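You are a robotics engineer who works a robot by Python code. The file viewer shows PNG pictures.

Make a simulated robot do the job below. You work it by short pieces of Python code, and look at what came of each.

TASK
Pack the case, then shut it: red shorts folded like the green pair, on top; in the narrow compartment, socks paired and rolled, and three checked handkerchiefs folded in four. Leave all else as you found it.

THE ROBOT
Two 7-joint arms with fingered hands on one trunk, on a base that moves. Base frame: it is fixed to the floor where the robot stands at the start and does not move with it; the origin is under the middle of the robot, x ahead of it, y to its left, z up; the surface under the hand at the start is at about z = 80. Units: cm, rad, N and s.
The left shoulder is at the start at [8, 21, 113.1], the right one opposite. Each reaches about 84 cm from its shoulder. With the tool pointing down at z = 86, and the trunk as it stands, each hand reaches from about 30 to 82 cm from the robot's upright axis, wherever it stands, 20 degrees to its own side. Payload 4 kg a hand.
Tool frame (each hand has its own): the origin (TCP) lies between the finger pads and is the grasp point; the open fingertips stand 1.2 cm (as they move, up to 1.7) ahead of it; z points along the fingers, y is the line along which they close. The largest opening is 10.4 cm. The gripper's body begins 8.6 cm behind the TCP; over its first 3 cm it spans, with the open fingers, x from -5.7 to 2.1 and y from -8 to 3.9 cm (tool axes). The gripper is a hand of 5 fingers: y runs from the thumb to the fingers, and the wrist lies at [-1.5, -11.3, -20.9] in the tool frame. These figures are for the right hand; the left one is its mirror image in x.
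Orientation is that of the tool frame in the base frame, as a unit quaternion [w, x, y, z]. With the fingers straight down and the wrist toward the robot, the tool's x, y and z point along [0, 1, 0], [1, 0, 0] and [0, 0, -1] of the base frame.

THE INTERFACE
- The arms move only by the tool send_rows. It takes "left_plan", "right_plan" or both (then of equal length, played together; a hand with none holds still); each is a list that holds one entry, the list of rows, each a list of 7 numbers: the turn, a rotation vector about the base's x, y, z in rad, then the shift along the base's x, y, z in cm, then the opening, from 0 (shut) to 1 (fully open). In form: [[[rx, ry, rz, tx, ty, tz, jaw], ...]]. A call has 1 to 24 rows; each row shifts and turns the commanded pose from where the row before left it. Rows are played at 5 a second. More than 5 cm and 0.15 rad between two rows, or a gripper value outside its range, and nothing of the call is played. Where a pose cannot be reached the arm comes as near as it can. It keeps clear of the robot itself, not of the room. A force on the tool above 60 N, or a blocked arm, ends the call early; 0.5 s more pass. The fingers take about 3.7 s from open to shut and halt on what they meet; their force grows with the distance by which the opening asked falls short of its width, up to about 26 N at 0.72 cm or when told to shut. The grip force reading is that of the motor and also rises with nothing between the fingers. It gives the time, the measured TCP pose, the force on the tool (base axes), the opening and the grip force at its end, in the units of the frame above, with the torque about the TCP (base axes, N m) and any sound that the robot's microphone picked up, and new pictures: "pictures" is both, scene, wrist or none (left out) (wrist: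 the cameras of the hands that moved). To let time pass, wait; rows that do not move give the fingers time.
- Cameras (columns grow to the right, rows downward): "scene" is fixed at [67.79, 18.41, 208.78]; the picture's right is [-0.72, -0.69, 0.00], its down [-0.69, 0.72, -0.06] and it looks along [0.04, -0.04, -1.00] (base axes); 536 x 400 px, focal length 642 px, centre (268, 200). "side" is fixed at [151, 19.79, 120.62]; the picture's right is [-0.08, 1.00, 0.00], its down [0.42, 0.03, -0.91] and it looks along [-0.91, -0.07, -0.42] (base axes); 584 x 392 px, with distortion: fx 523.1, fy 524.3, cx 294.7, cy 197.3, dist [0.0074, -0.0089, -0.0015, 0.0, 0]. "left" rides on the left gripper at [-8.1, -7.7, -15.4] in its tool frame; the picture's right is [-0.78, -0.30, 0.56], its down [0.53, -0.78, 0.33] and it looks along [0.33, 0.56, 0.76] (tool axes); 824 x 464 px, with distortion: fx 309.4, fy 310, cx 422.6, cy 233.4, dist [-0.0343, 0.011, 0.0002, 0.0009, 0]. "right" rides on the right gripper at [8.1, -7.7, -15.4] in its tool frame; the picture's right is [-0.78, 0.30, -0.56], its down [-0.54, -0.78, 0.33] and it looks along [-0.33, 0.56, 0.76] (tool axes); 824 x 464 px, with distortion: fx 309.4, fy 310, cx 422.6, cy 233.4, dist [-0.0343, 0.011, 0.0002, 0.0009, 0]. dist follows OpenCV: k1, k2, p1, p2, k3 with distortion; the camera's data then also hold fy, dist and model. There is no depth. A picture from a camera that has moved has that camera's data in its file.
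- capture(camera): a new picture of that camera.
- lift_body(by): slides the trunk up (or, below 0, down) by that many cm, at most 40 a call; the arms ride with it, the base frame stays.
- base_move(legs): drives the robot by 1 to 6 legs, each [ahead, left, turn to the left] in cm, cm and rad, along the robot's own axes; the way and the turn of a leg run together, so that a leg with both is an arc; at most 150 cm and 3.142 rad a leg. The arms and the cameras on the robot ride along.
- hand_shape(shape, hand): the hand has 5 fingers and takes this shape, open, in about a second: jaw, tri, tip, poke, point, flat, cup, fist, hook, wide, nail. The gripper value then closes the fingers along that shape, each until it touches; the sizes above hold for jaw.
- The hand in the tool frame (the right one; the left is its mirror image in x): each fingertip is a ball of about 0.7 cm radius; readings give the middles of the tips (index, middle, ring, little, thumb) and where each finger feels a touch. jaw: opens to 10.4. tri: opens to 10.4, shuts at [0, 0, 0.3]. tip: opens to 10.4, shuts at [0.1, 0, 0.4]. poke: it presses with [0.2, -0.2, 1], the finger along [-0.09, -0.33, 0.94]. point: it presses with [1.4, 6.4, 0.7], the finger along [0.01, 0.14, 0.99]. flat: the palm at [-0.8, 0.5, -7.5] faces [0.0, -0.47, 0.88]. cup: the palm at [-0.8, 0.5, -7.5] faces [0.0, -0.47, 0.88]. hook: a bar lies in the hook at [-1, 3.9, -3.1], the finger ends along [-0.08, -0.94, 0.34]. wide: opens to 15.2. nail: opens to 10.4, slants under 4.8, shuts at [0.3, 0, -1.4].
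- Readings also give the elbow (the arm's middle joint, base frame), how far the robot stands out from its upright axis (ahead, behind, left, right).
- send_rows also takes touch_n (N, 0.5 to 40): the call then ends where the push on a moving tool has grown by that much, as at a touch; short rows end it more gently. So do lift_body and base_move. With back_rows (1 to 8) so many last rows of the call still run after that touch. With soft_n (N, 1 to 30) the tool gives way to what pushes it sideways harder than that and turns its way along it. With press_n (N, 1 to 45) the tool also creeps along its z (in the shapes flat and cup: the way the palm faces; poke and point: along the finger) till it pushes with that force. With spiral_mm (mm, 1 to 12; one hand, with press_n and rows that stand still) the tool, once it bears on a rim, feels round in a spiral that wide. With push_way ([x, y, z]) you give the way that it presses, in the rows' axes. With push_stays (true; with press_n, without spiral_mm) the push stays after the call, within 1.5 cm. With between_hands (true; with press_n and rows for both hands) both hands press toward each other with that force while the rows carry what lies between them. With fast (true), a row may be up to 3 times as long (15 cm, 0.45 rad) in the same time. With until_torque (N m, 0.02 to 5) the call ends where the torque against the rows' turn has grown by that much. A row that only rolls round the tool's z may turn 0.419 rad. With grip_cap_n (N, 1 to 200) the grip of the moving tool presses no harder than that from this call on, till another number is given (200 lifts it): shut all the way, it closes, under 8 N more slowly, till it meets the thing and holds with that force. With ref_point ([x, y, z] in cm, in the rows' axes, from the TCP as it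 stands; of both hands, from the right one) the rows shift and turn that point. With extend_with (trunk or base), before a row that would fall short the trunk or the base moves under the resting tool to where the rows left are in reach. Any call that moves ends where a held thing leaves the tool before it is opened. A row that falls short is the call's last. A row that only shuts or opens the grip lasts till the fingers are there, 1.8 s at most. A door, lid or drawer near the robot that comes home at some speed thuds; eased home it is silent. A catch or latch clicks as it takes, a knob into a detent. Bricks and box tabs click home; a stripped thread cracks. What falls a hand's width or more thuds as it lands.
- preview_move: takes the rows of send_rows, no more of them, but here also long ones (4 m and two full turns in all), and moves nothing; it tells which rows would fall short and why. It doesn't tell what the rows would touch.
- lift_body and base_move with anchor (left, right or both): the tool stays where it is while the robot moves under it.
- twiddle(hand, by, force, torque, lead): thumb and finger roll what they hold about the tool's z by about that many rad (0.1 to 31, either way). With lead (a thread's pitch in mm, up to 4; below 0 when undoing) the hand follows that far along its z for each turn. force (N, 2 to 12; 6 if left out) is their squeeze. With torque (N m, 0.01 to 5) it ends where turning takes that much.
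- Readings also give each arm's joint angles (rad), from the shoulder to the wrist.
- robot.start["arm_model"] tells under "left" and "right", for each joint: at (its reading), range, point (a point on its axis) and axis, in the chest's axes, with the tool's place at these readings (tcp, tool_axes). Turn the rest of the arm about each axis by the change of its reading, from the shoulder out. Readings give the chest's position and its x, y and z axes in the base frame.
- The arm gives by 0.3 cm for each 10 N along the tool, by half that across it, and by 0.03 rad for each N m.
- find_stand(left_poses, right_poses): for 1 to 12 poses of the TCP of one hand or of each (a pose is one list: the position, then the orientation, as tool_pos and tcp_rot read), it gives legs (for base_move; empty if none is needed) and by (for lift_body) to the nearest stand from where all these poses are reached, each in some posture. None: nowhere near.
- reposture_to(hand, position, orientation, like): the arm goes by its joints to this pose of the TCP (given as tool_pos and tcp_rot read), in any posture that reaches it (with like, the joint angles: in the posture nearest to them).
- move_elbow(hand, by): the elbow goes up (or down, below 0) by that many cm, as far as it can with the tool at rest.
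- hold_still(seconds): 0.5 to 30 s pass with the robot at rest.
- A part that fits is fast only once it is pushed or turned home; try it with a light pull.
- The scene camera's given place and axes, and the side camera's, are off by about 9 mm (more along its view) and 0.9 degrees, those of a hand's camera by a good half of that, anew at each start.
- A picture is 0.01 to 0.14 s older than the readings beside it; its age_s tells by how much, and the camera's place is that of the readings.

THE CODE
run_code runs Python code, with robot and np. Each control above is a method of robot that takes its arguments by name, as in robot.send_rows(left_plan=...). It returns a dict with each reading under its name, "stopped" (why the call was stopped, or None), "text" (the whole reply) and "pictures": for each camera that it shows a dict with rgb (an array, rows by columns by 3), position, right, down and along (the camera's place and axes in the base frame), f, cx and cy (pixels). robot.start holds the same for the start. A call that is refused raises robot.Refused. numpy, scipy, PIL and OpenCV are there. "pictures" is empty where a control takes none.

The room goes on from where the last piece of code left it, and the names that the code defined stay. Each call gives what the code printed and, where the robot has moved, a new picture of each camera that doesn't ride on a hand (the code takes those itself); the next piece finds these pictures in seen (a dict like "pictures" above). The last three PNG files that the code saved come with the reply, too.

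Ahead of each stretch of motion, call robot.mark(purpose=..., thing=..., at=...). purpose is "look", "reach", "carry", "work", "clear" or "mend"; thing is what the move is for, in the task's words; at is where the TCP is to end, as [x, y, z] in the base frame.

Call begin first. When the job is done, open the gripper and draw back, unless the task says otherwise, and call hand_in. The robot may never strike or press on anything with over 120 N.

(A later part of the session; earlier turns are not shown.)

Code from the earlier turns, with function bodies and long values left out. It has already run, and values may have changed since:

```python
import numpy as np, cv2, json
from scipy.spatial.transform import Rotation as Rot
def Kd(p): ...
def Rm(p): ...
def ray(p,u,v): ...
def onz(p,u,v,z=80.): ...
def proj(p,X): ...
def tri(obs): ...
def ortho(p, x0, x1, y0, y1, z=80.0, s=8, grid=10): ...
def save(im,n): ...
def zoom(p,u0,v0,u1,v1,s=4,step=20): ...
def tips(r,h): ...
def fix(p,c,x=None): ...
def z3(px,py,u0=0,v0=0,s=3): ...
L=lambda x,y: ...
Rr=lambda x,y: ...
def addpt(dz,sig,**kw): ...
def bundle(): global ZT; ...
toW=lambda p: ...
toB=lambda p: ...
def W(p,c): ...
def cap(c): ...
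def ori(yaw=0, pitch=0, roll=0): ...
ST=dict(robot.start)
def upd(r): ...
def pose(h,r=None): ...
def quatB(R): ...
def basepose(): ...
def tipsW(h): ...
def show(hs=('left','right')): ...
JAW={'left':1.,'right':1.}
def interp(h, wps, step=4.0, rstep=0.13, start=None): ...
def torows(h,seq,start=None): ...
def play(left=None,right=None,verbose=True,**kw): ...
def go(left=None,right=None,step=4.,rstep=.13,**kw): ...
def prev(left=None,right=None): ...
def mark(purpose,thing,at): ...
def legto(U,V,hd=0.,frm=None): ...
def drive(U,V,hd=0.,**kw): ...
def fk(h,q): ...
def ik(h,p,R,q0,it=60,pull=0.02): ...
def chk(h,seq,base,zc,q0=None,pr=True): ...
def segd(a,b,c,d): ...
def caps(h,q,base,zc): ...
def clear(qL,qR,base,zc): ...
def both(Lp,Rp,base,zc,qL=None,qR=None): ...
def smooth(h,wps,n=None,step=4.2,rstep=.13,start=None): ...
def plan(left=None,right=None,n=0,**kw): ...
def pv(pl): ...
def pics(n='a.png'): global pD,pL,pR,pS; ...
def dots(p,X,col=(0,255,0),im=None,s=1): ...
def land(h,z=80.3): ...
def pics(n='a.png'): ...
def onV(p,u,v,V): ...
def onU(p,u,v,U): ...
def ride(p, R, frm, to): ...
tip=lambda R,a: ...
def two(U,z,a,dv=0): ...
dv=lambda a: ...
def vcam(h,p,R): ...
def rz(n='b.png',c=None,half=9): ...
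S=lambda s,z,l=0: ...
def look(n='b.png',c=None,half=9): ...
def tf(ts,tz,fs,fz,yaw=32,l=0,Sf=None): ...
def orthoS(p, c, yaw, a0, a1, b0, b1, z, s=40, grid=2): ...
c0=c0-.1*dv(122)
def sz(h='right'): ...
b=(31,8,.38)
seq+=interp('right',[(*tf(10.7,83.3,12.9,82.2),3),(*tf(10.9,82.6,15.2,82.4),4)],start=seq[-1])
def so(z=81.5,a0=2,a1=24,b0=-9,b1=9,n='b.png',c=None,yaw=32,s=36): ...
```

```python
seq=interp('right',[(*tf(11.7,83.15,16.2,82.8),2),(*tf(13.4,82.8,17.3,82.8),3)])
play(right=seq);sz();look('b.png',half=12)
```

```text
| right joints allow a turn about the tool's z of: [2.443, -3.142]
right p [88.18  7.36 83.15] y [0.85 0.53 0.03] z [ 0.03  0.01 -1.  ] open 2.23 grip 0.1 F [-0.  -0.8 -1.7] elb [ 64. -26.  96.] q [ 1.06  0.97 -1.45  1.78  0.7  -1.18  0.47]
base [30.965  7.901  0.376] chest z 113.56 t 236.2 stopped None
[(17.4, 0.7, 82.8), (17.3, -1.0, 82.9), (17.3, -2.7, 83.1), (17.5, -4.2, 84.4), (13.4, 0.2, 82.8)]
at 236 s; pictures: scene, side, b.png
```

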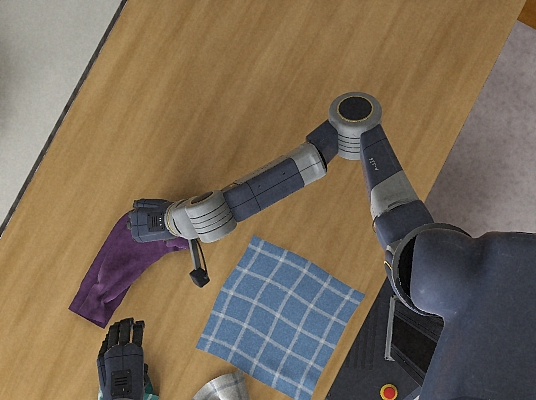

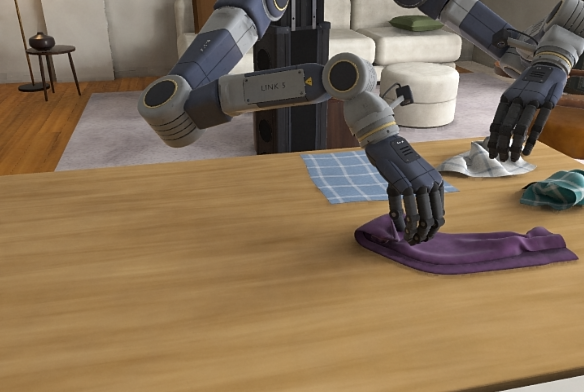

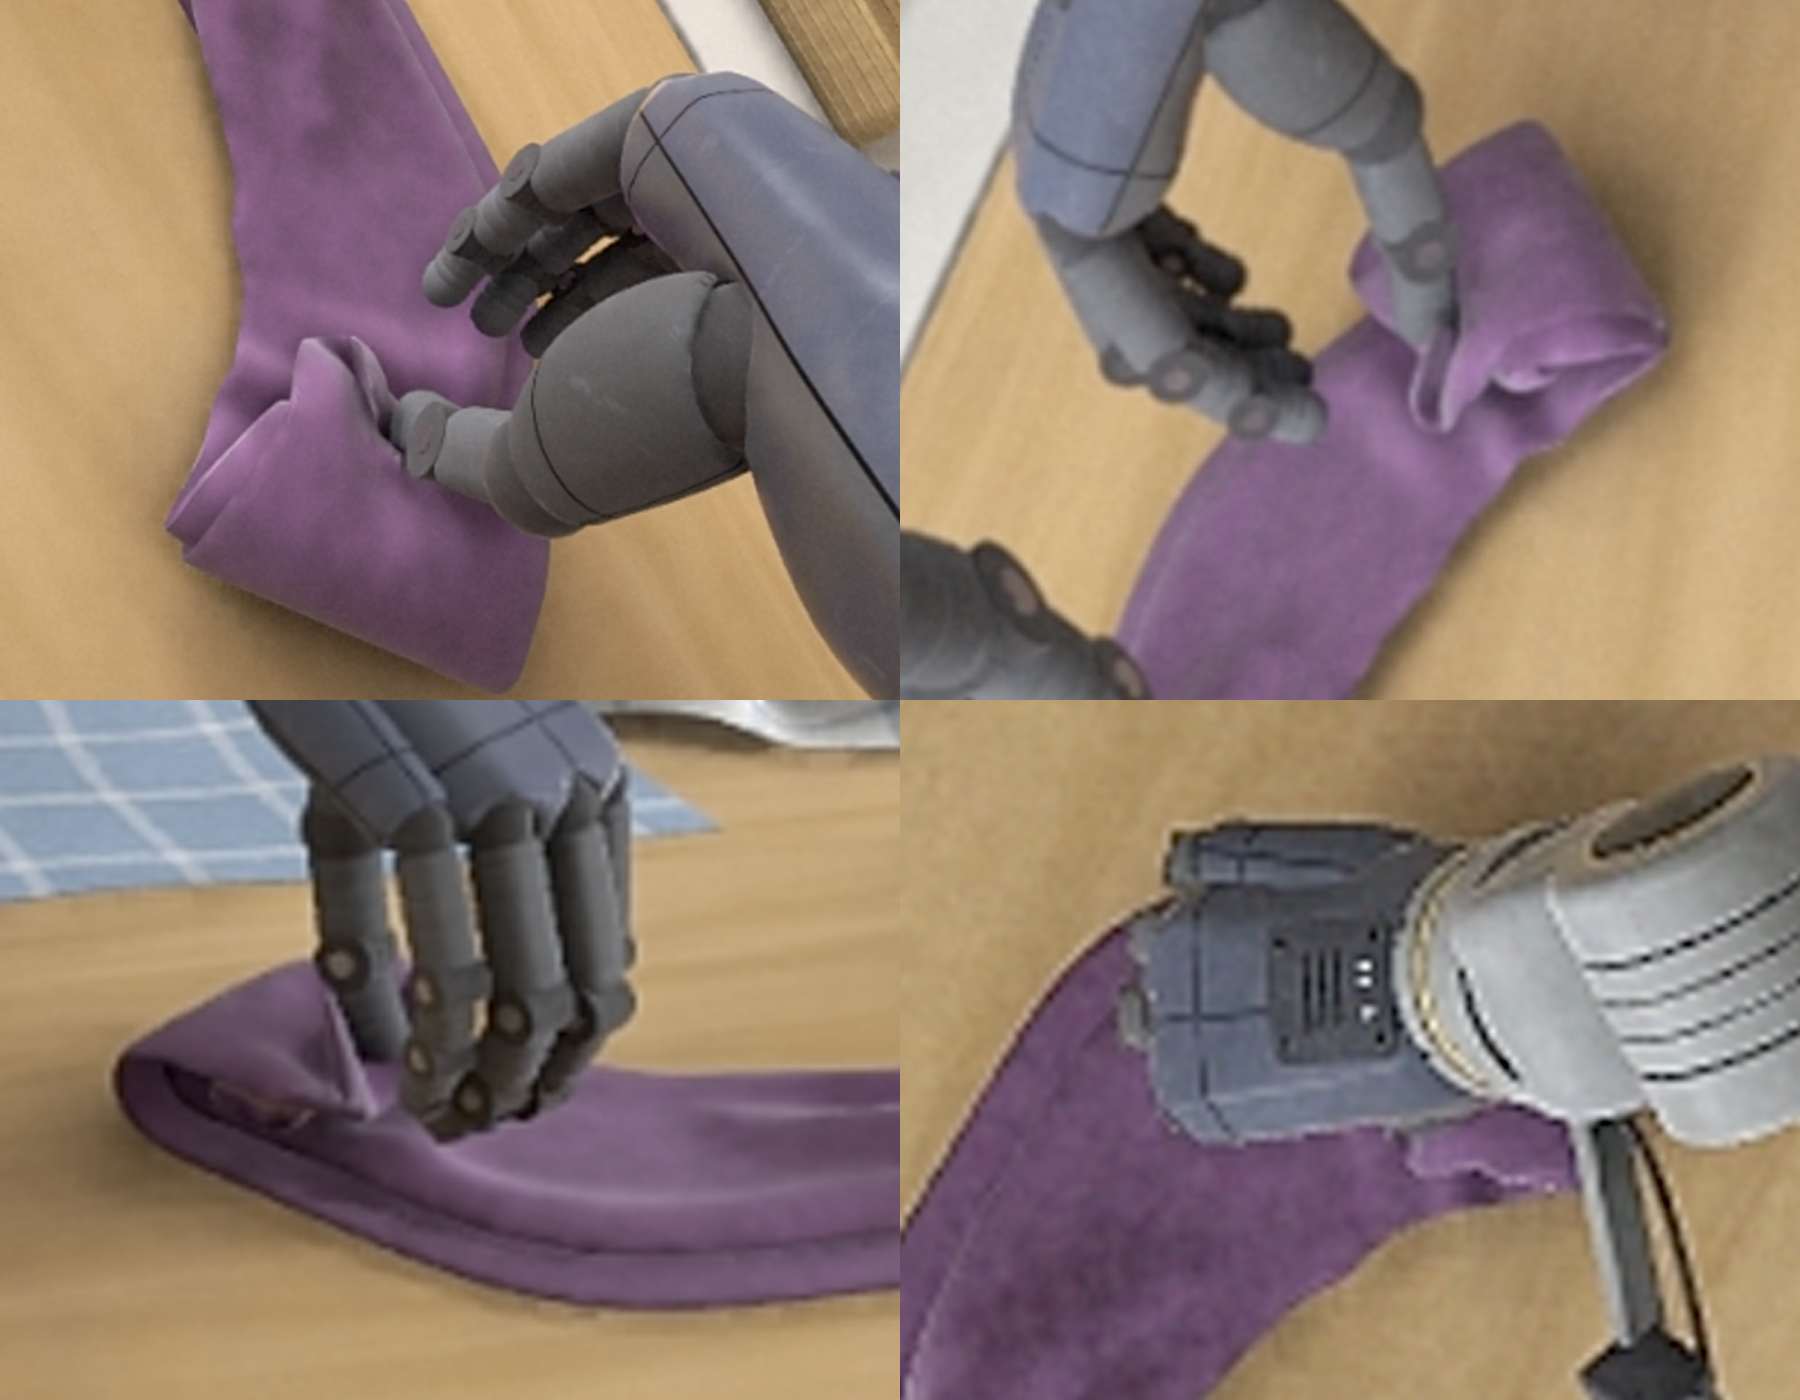

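```python
so(81.8,4,26)
```

```text
at 236 s; pictures: b.png
```

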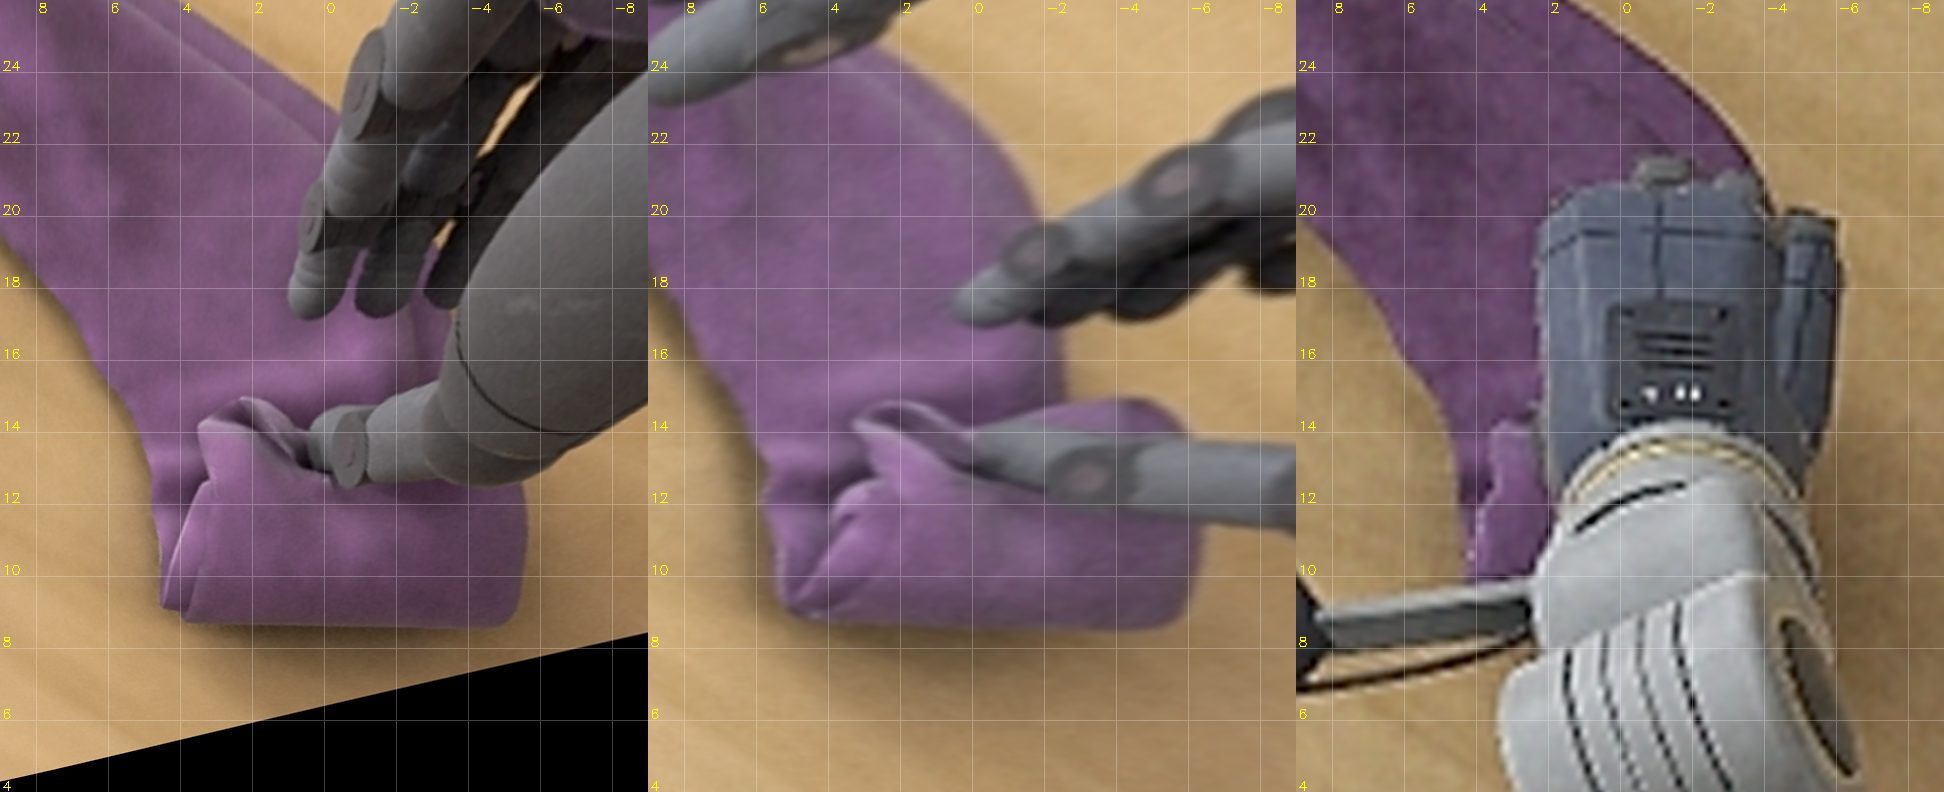

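```python
mark('work','socks',S(10,81.6))
W_=[(*tf(12.3,83.7,15.4,84.0,32,.2),2),(*tf(10.3,84.1,13.6,83.6,33,.3),2),(*tf(8.2,84.2,13.4,82.2,34,.3),3),(*tf(6.5,82.6,13.4,81.9,34,.3),3),(*tf(6.8,80.85,13.4,81.75,34,.3),3)]
seq=interp('right',W_)
play(right=seq);sz();look('b.png',half=12)
```

```text
| right joints allow a turn about the tool's z of: [1.396, -3.491]
right p [83.46  4.69 82.31] y [0.82 0.55 0.15] z [ 0.12  0.08 -0.99] open 5.28 grip 0.1 F [-1.8 -1.2 14.6] elb [ 56. -29.  93.] q [ 1.41  0.83 -1.67  2.    0.58 -1.04  0.38]
base [30.965  7.901  0.376] chest z 113.6 t 239.4 stopped None
[(13.3, 1.1, 82.4), (13.3, -0.6, 82.4), (13.4, -2.3, 82.7), (13.5, -3.8, 84.0), (6.4, 0.2, 81.5)]
at 239 s; pictures: scene, side, b.png
```

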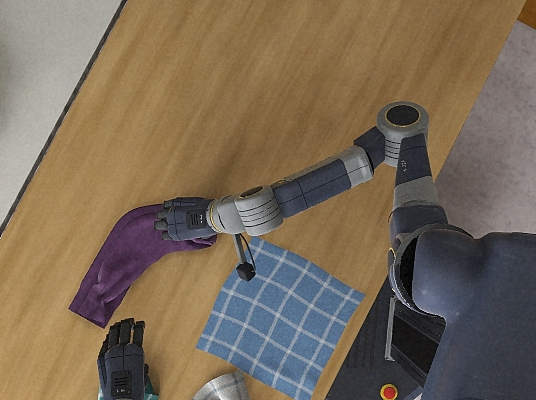

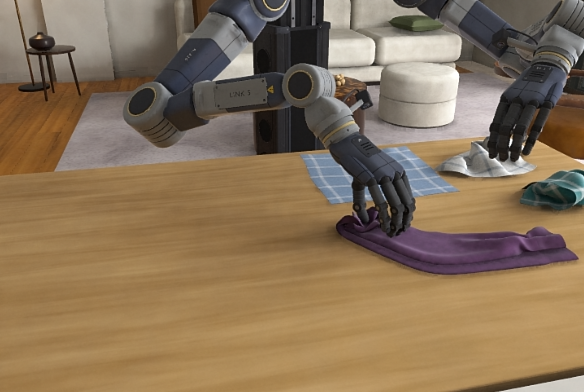

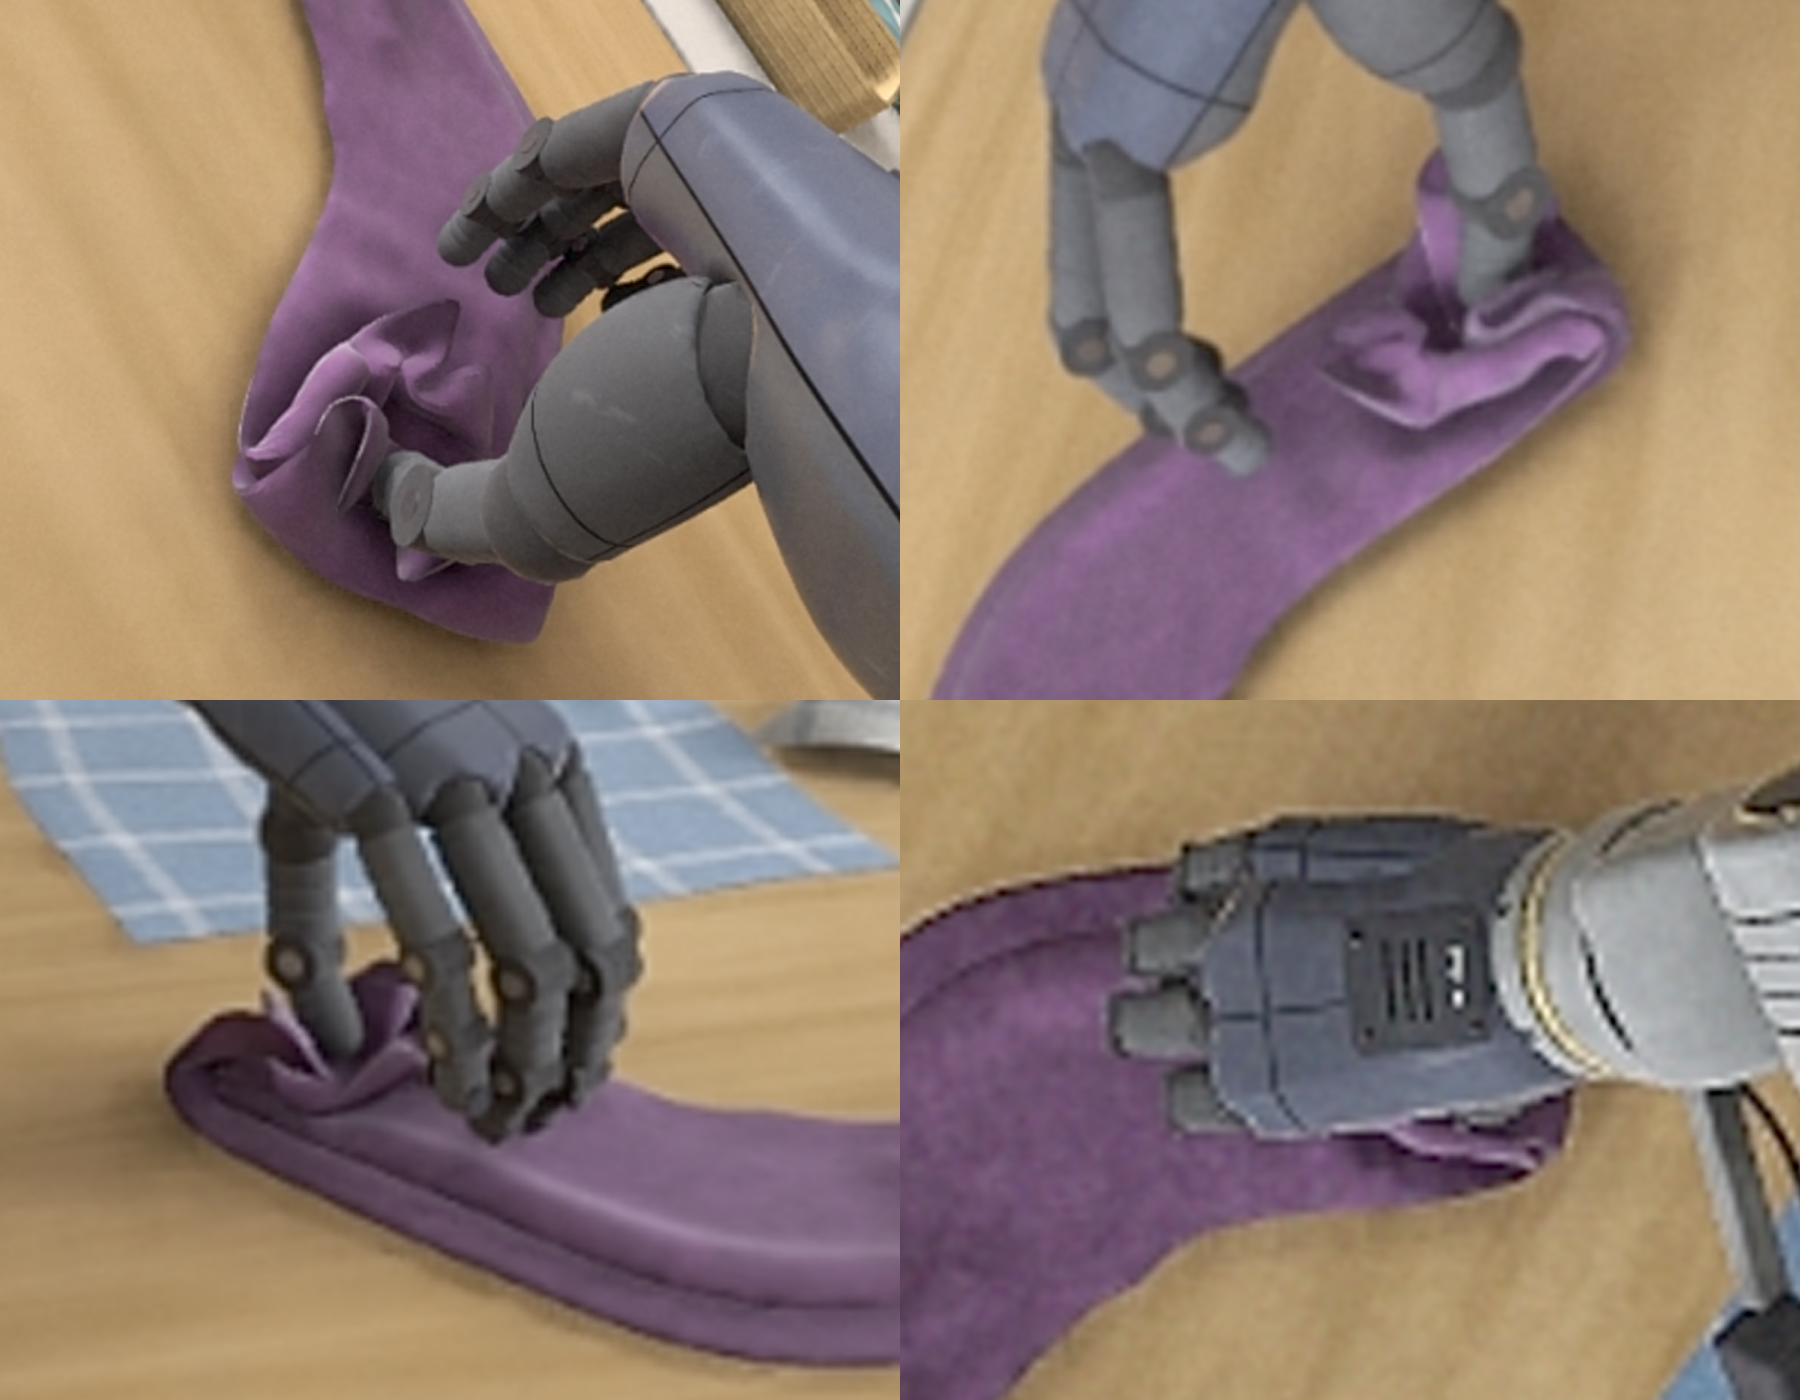

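```python
so(81.5,0,22)
```

```text
at 239 s; pictures: b.png
```

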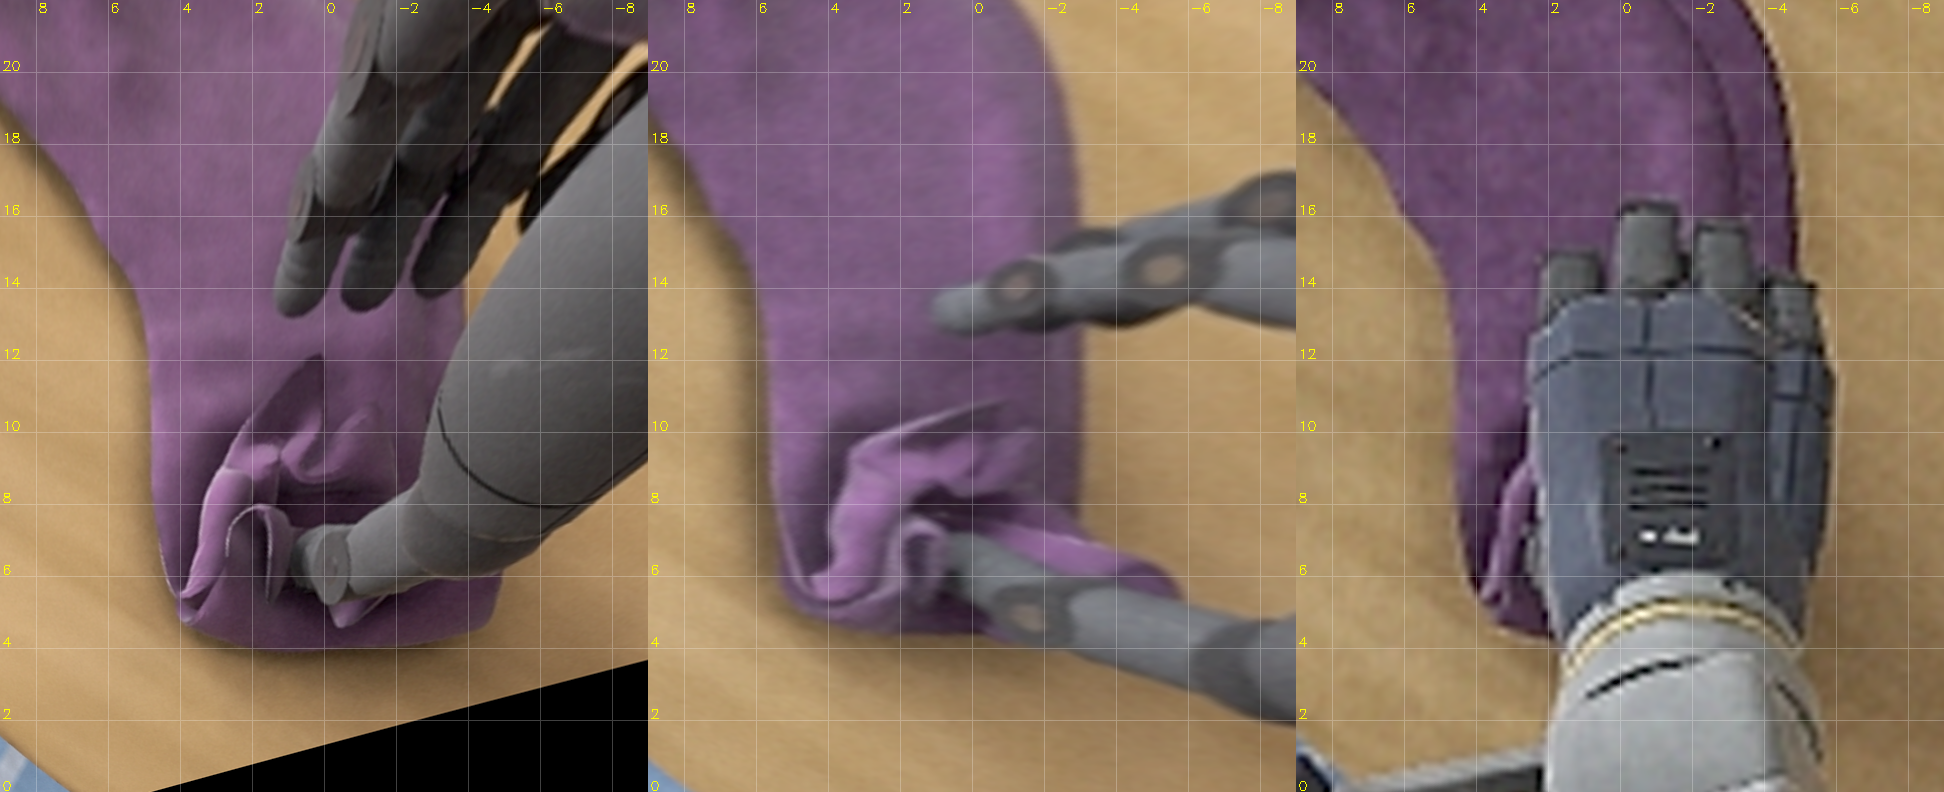

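```python
def pk(P,yaw=-58,pitch=33):
    R=ori(yaw,pitch);return (np.array(P,float)-R.apply([-.2,-.1,.35]),R,1.)
mark('mend','socks',S(12.8,83))
upd(robot.hand_shape(shape='poke',hand='left'));JAW['left']=1.
print(ST['left_fingertips'])
sr=interp('right',[(*tf(6.9,82.6,13.3,83.3,32,0),2),(*tf(8.6,83.0,14.6,83.3,32,-.4),3),(*tf(10.4,82.7,15.8,83.0,32,-.8),3)])
sl=smooth('left',[pk(S(9,87.5,9))],n=len(sr))
r=pv({'left':sl,'right':sr})
print(both(sl[-1][:2],sr[-1][:2],basepose(),113.6)[0])
```

```text
[[-0.22, 0.68, 0.46], [0.84, -0.45, -4.16], [2.52, -0.69, -5.15], [3.87, -0.87, -5.57], [-1.04, 0.14, -4.05]]
8 rows: every row is in reach
left fingertips at the last pose, as now bent (base frame): [[72.0, 33.1, 87.7], [70.2, 36.2, 91.1], [70.6, 37.9, 91.7], [71.3, 39.1, 91.9], [69.4, 34.4, 91.2]]
right fingertips at the last pose, as now bent (base frame): [[83.4, 33.0, 82.3], [84.7, 31.9, 82.3], [86.0, 30.8, 82.6], [87.2, 29.9, 83.9], [79.5, 27.6, 81.8]]
[ 0.    1.03 89.12  0.    0.71 92.73  2.36]
at 241 s; pictures: scene, side
```

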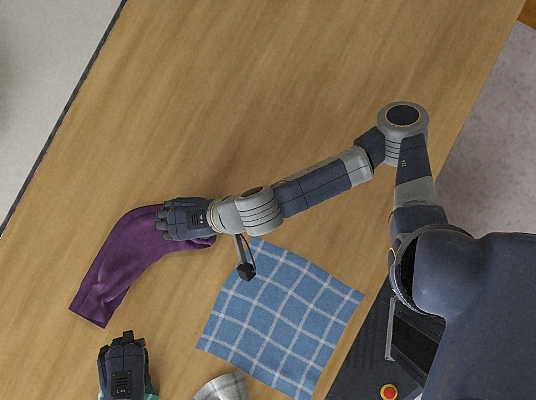

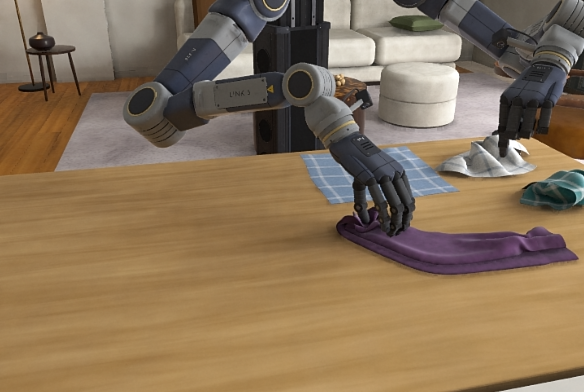

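```python
def pk(P,yaw=-58,pitch=33):
    R=ori(yaw,pitch);return (np.array(P,float)-R.apply([-.22,.68,.46]),R,1.)
b=basepose()
for yaw,pit in[(-58,33),(-58,20),(-45,25),(-70,25),(-45,15)]:
    P=pk(S(8.5,82.3,2.6),yaw,pit)
    o,qs=both(P[:2],tf(10.4,82.7,15.8,83.0,32,-.8)[:2],b,113.6)
    print(yaw,pit,o,[ (np.round(a,0).tolist(),np.round(c,0).tolist(),r) for a,c,r in caps('left',qs[0],b,113.6)])
```

```text
-58 33 [ 0.    1.26 88.67  0.    0.71 92.73 -1.52] [([30.0, 30.0, 113.0], [45.0, 40.0, 89.0], 5.5), ([45.0, 40.0, 89.0], [71.0, 25.0, 94.0], 5), ([71.0, 25.0, 94.0], [80.0, 11.0, 88.0], 4.5), ([80.0, 10.0, 89.0], [81.0, 7.0, 83.0], 4), ([66.0, 15.0, 91.0], [73.0, 19.0, 91.0], 2.5)]
-58 20 [ 0.    1.2  92.42  0.    0.71 92.73 -1.79] [([30.0, 30.0, 113.0], [50.0, 41.0, 92.0], 5.5), ([50.0, 41.0, 92.0], [73.0, 23.0, 98.0], 5), ([73.0, 23.0, 98.0], [80.0, 10.0, 89.0], 4.5), ([81.0, 9.0, 89.0], [81.0, 7.0, 83.0], 4), ([67.0, 13.0, 94.0], [74.0, 17.0, 94.0], 2.5)]
-45 25 [ 0.    1.11 89.76  0.    0.71 92.73 -1.43] [([30.0, 30.0, 113.0], [46.0, 41.0, 90.0], 5.5), ([46.0, 41.0, 90.0], [68.0, 21.0, 97.0], 5), ([68.0, 21.0, 97.0], [79.0, 10.0, 88.0], 4.5), ([80.0, 9.0, 89.0], [80.0, 7.0, 83.0], 4), ([65.0, 10.0, 93.0], [71.0, 16.0, 93.0], 2.5)]
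-70 25 [ 0.    1.06 91.79  0.    0.71 92.73 -1.94] [([30.0, 30.0, 113.0], [50.0, 39.0, 92.0], 5.5), ([50.0, 39.0, 92.0], [76.0, 25.0, 97.0], 5), ([76.0, 25.0, 97.0], [81.0, 11.0, 88.0], 4.5), ([82.0, 9.0, 89.0], [81.0, 7.0, 83.0], 4), ([69.0, 17.0, 93.0], [76.0, 19.0, 93.0], 2.5)]
-45 15 [ 0.    1.16 93.15  0.    0.71 92.73 -1.69] [([30.0, 30.0, 113.0], [50.0, 41.0, 93.0], 5.5), ([50.0, 41.0, 93.0], [70.0, 19.0, 100.0], 5), ([70.0, 19.0, 100.0], [80.0, 10.0, 89.0], 4.5), ([81.0, 8.0, 90.0], [80.0, 7.0, 84.0], 4), ([67.0, 9.0, 95.0], [73.0, 15.0, 95.0], 2.5)]
at 241 s; pictures: none, as the robot has not moved
```

```python
sl=smooth('left',[pk(S(9.5,86,8),-60,22)],n=len(sr))
play(left=sl,right=sr);sz();look('b.png',c=S(8,82),half=10);so(82,0,22,n='c.png')
```

```text
| left joints allow a turn about the tool's z of: [2.443, -2.443] | right joints allow a turn about the tool's z of: [1.396, -3.316]
left p [78.88 11.78 86.12] y [ 0.46 -0.8   0.37] z [ 0.19 -0.32 -0.93] open 0.0 grip 0.1 F [-0.2  0.6  0.6] elb [47. 45. 93.] q [ 0.27  0.85 -1.17  1.47  1.31 -0.89 -0.61]
right p [86.87  5.3  82.43] y [0.85 0.52 0.09] z [ 0.07  0.05 -1.  ] open 3.96 grip 0.0 F [ 1.  -0.8  0.1] elb [ 60. -27.  94.] q [ 1.22  0.9  -1.53  1.86  0.65 -1.1   0.42]
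base [30.965  7.901  0.376] chest z 113.57 t 243.6 stopped None
[(15.9, -0.3, 82.2), (16.0, -2.0, 82.3), (15.9, -3.8, 82.6), (15.9, -5.3, 83.9), (10.5, -0.9, 81.9)]
at 244 s; pictures: scene, side, b.png, c.png
```

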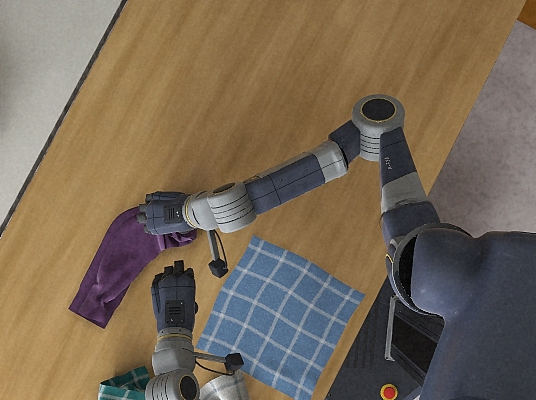

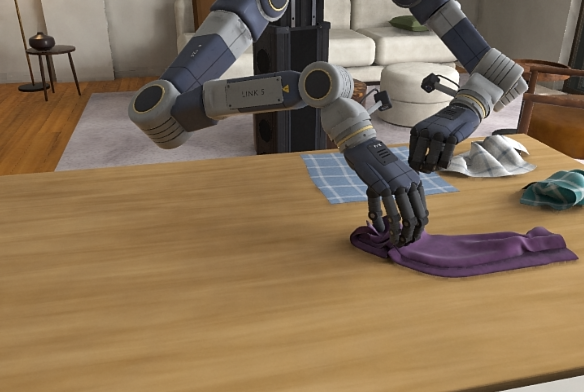

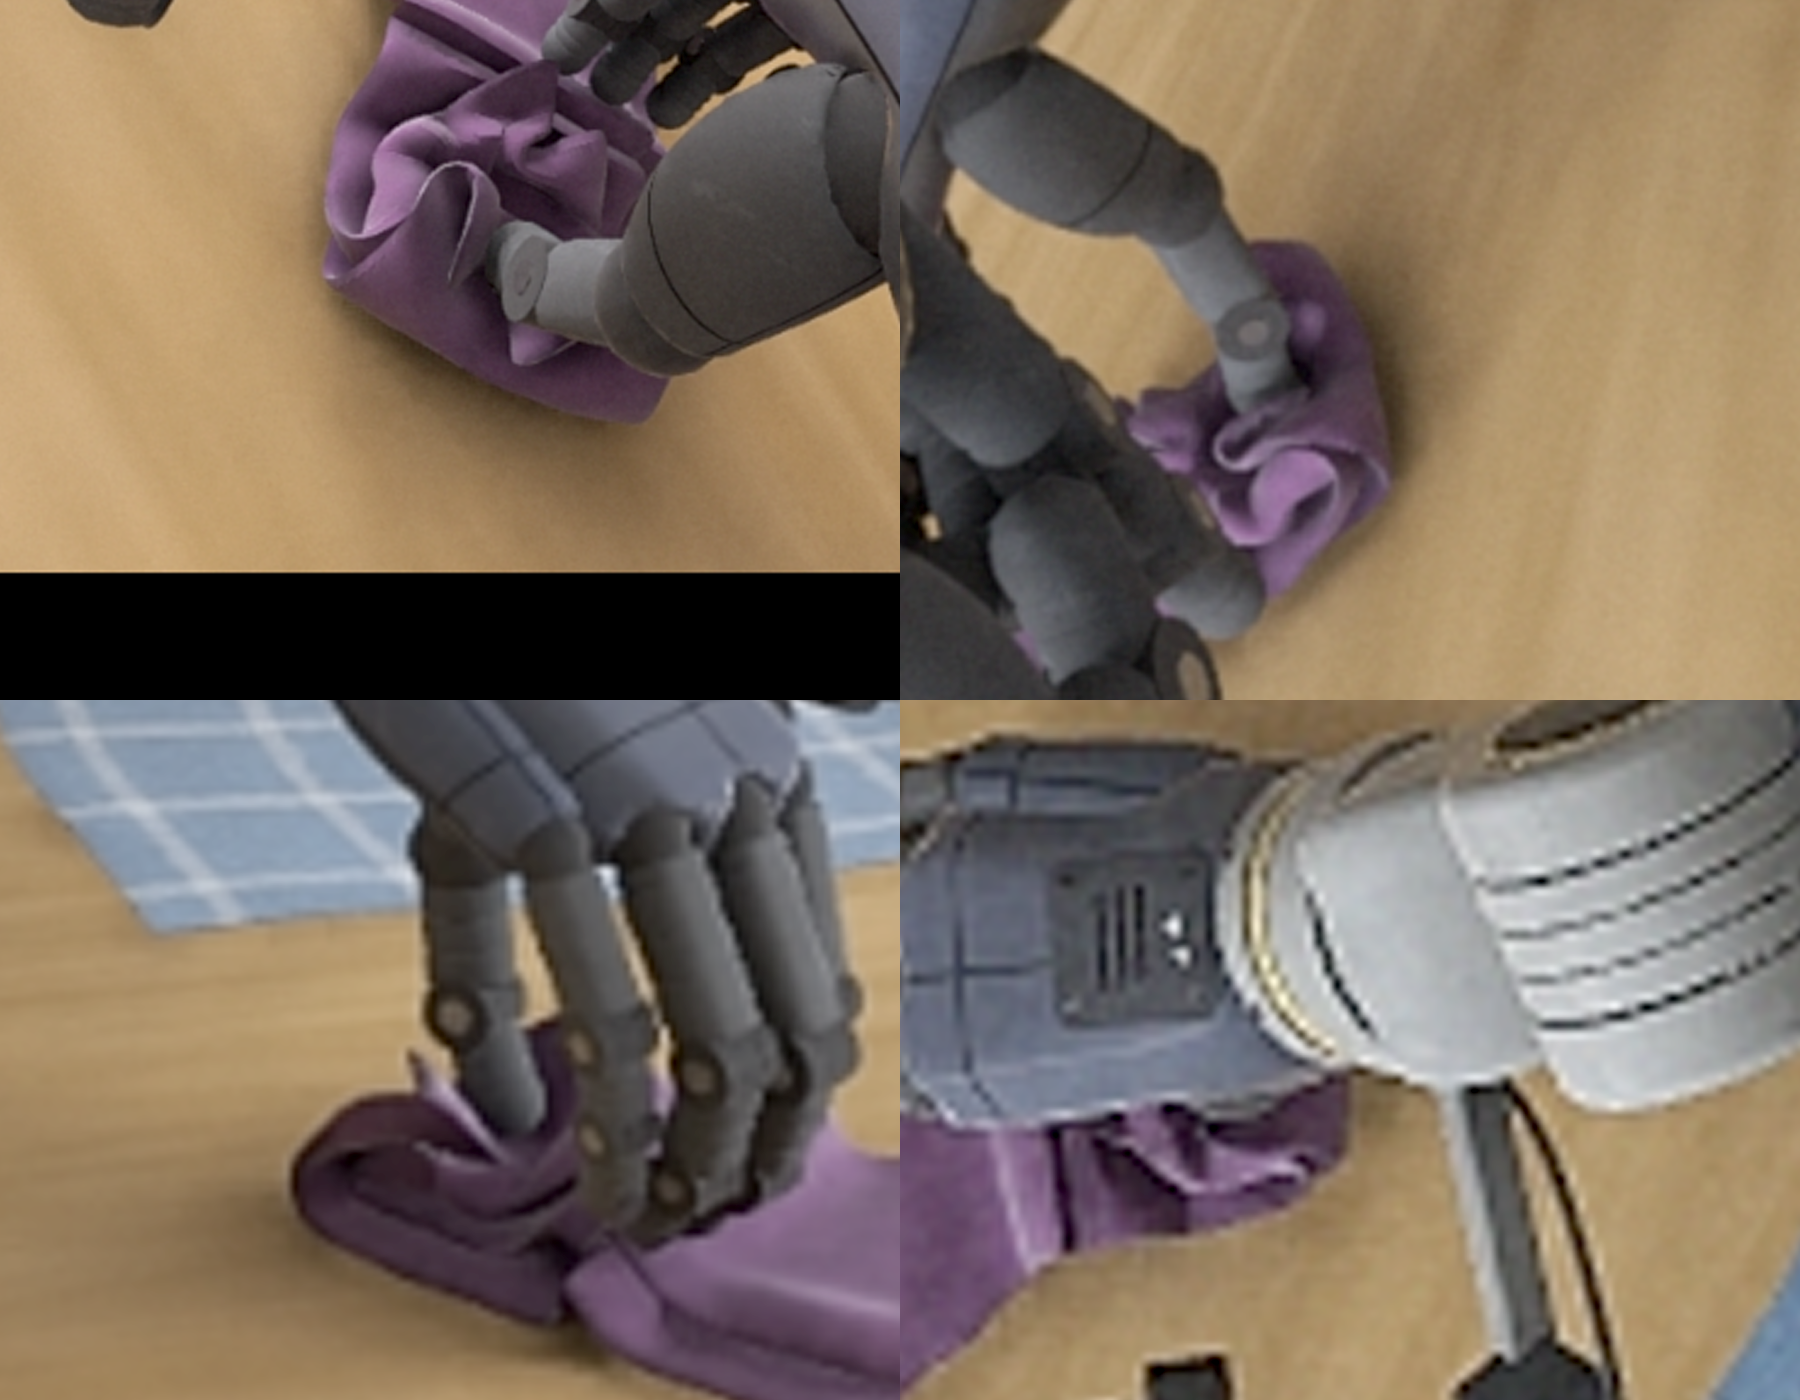

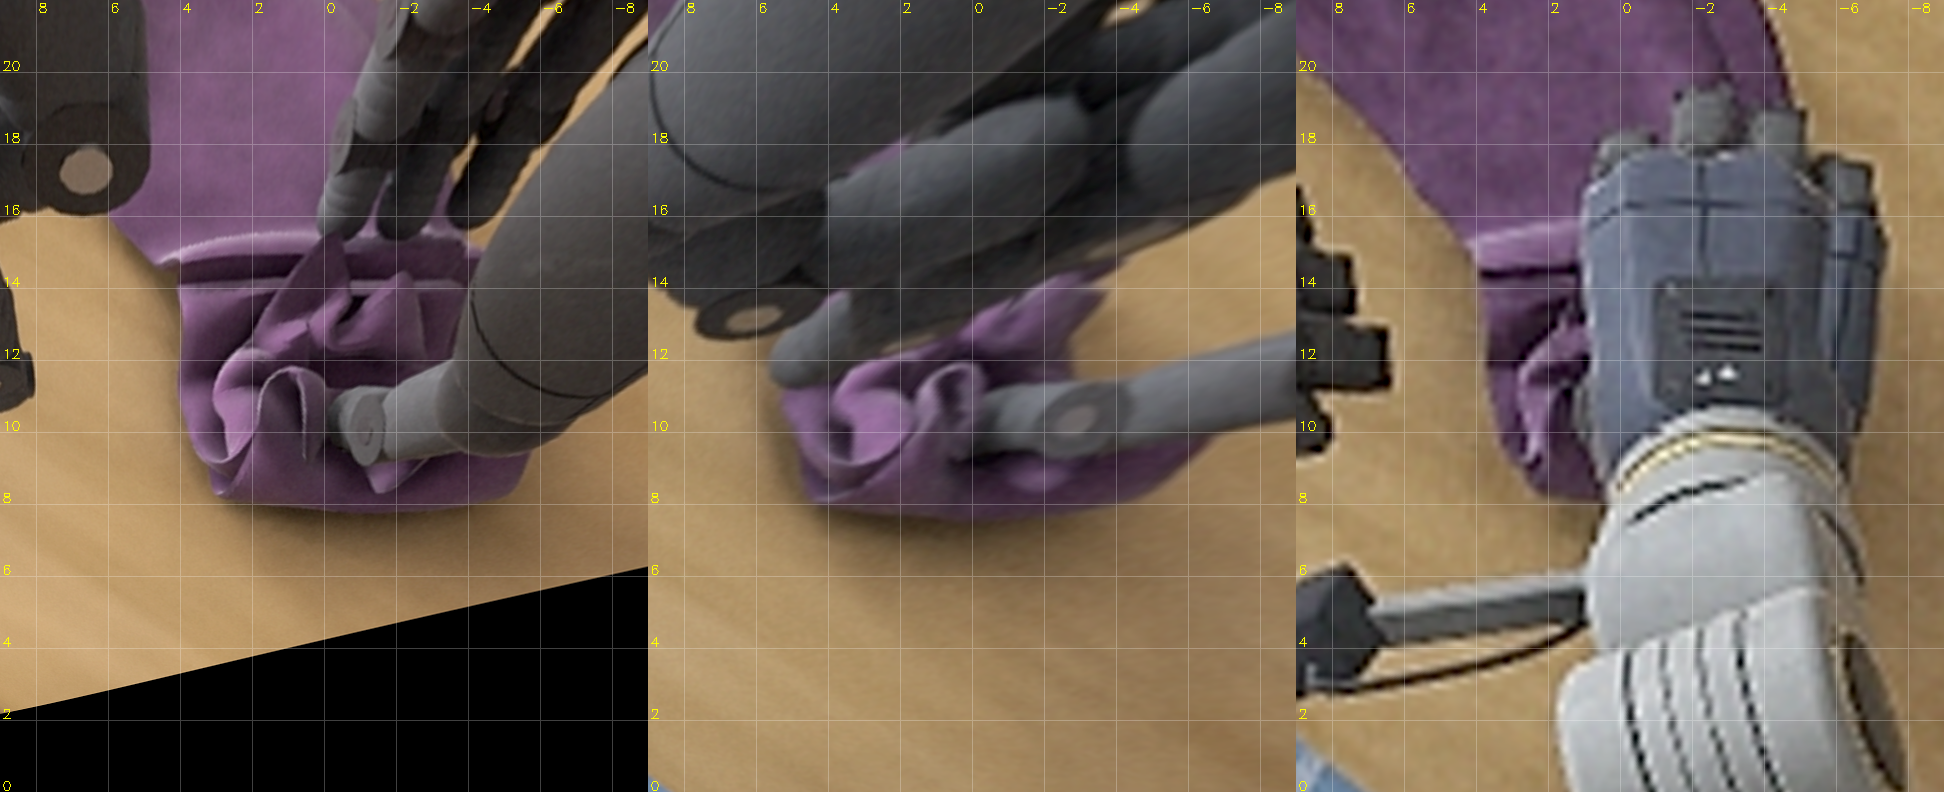

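```python
CMD={'left':None,'right':None}
def cpose(h): return CMD[h] if CMD[h] is not None else pose(h)
def play(left=None,right=None,verbose=True,**kw):
    seqs={h:list(s) for h,s in(('left',left),('right',right)) if s is not None}
    n=max(len(s) for s in seqs.values())
    for s in seqs.values(): s+= [s[-1]]*(n-len(s))
    rows={h:torows(h,s,start=cpose(h)) for h,s in seqs.items()}
    k=int(np.ceil(n/24));m=int(np.ceil(n/k))
    for i in range(0,n,m):
        r=upd(robot.send_rows(**{h+'_plan':[rows[h][i:i+m]] for h in rows},**kw))
        for h in rows: JAW[h]=rows[h][i:i+m][-1][6]
        if r['stopped']: print('STOPPED',r['stopped']);break
    for h,s in seqs.items():
        F=np.array(ST[h+'_wrist_force']);p,R=pose(h)
        if np.linalg.norm(F)<4.5: CMD[h]=None
        elif r['stopped'] or 'press_n' in kw or 'soft_n' in kw: CMD[h]=(p-np.array([0,0,.04*max(F[2],0)]),R)
        else: CMD[h]=s[-1][:2]
    if verbose:
        ex=[l for l in r['text'].split('\n') if not any(l.startswith(k+':') for k in robot.start.keys()) and 'joints allow' not in l]
        if ex: print('|',' | '.join(ex))
        show(list(seqs))
    return r
def rollR(w,a,piv):
    # lean the hand sideways (about the rolling direction) round the point piv
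    p,R,j=w;y=R.apply([0,1,0]);y[2]=0;y/=np.linalg.norm(y);Q=Rot.from_rotvec(y*np.radians(a));return (piv+Q.apply(p-piv),Q*R,j)
mark('mend','socks',S(9,83))
w1=tf(10.3,81.9,15.6,83.3,32,-.9);w2=rollR(tf(6.0,81.9,11.6,83.6,32,-.9),10,S(6,81.9,-.9))
sr=interp('right',[(*w1,2),(*w2,5)])
sl=smooth('left',[pk(S(6.2,85.5,4.2),-60,22)],n=len(sr))
pv({'left':sl,'right':sr})
play(left=sl,right=sr);sz();look('b.png',c=S(7,82),half=10);so(82,0,22,n='c.png')
```

```text
7 rows: every row is in reach
left fingertips at the last pose, as now bent (base frame): [[72.8, 28.7, 85.5], [71.8, 31.1, 89.9], [72.4, 32.7, 90.5], [73.0, 33.8, 91.0], [71.0, 29.8, 89.4]]
right fingertips at the last pose, as now bent (base frame): [[80.2, 29.0, 83.6], [81.5, 27.9, 83.3], [82.8, 26.7, 83.4], [83.9, 25.4, 84.3], [77.0, 24.8, 81.9]]
left p [78.03  6.72 85.65] y [ 0.46 -0.8   0.37] z [ 0.19 -0.32 -0.93] open 0.0 grip 0.2 F [0.7 2.  0.1] elb [49. 43. 93.] q [ 0.16  0.86 -1.2   1.47  1.2  -0.82 -0.46]
right p [83.23  2.78 83.06] y [0.83 0.46 0.31] z [ 0.18  0.3  -0.94] open 4.39 grip 0.1 F [ 0.3  1.  -0.7] elb [ 49. -30.  93.] q [ 1.72  0.8  -1.81  2.02  0.74 -0.74  0.26]
base [30.965  7.901  0.376] chest z 113.58 t 245.5 stopped None
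[(11.6, -0.7, 83.7), (11.6, -2.3, 83.4), (11.5, -3.9, 83.5), (11.3, -5.8, 84.4), (6.0, -0.9, 81.8)]
at 245 s; pictures: scene, side, b.png, c.png
```

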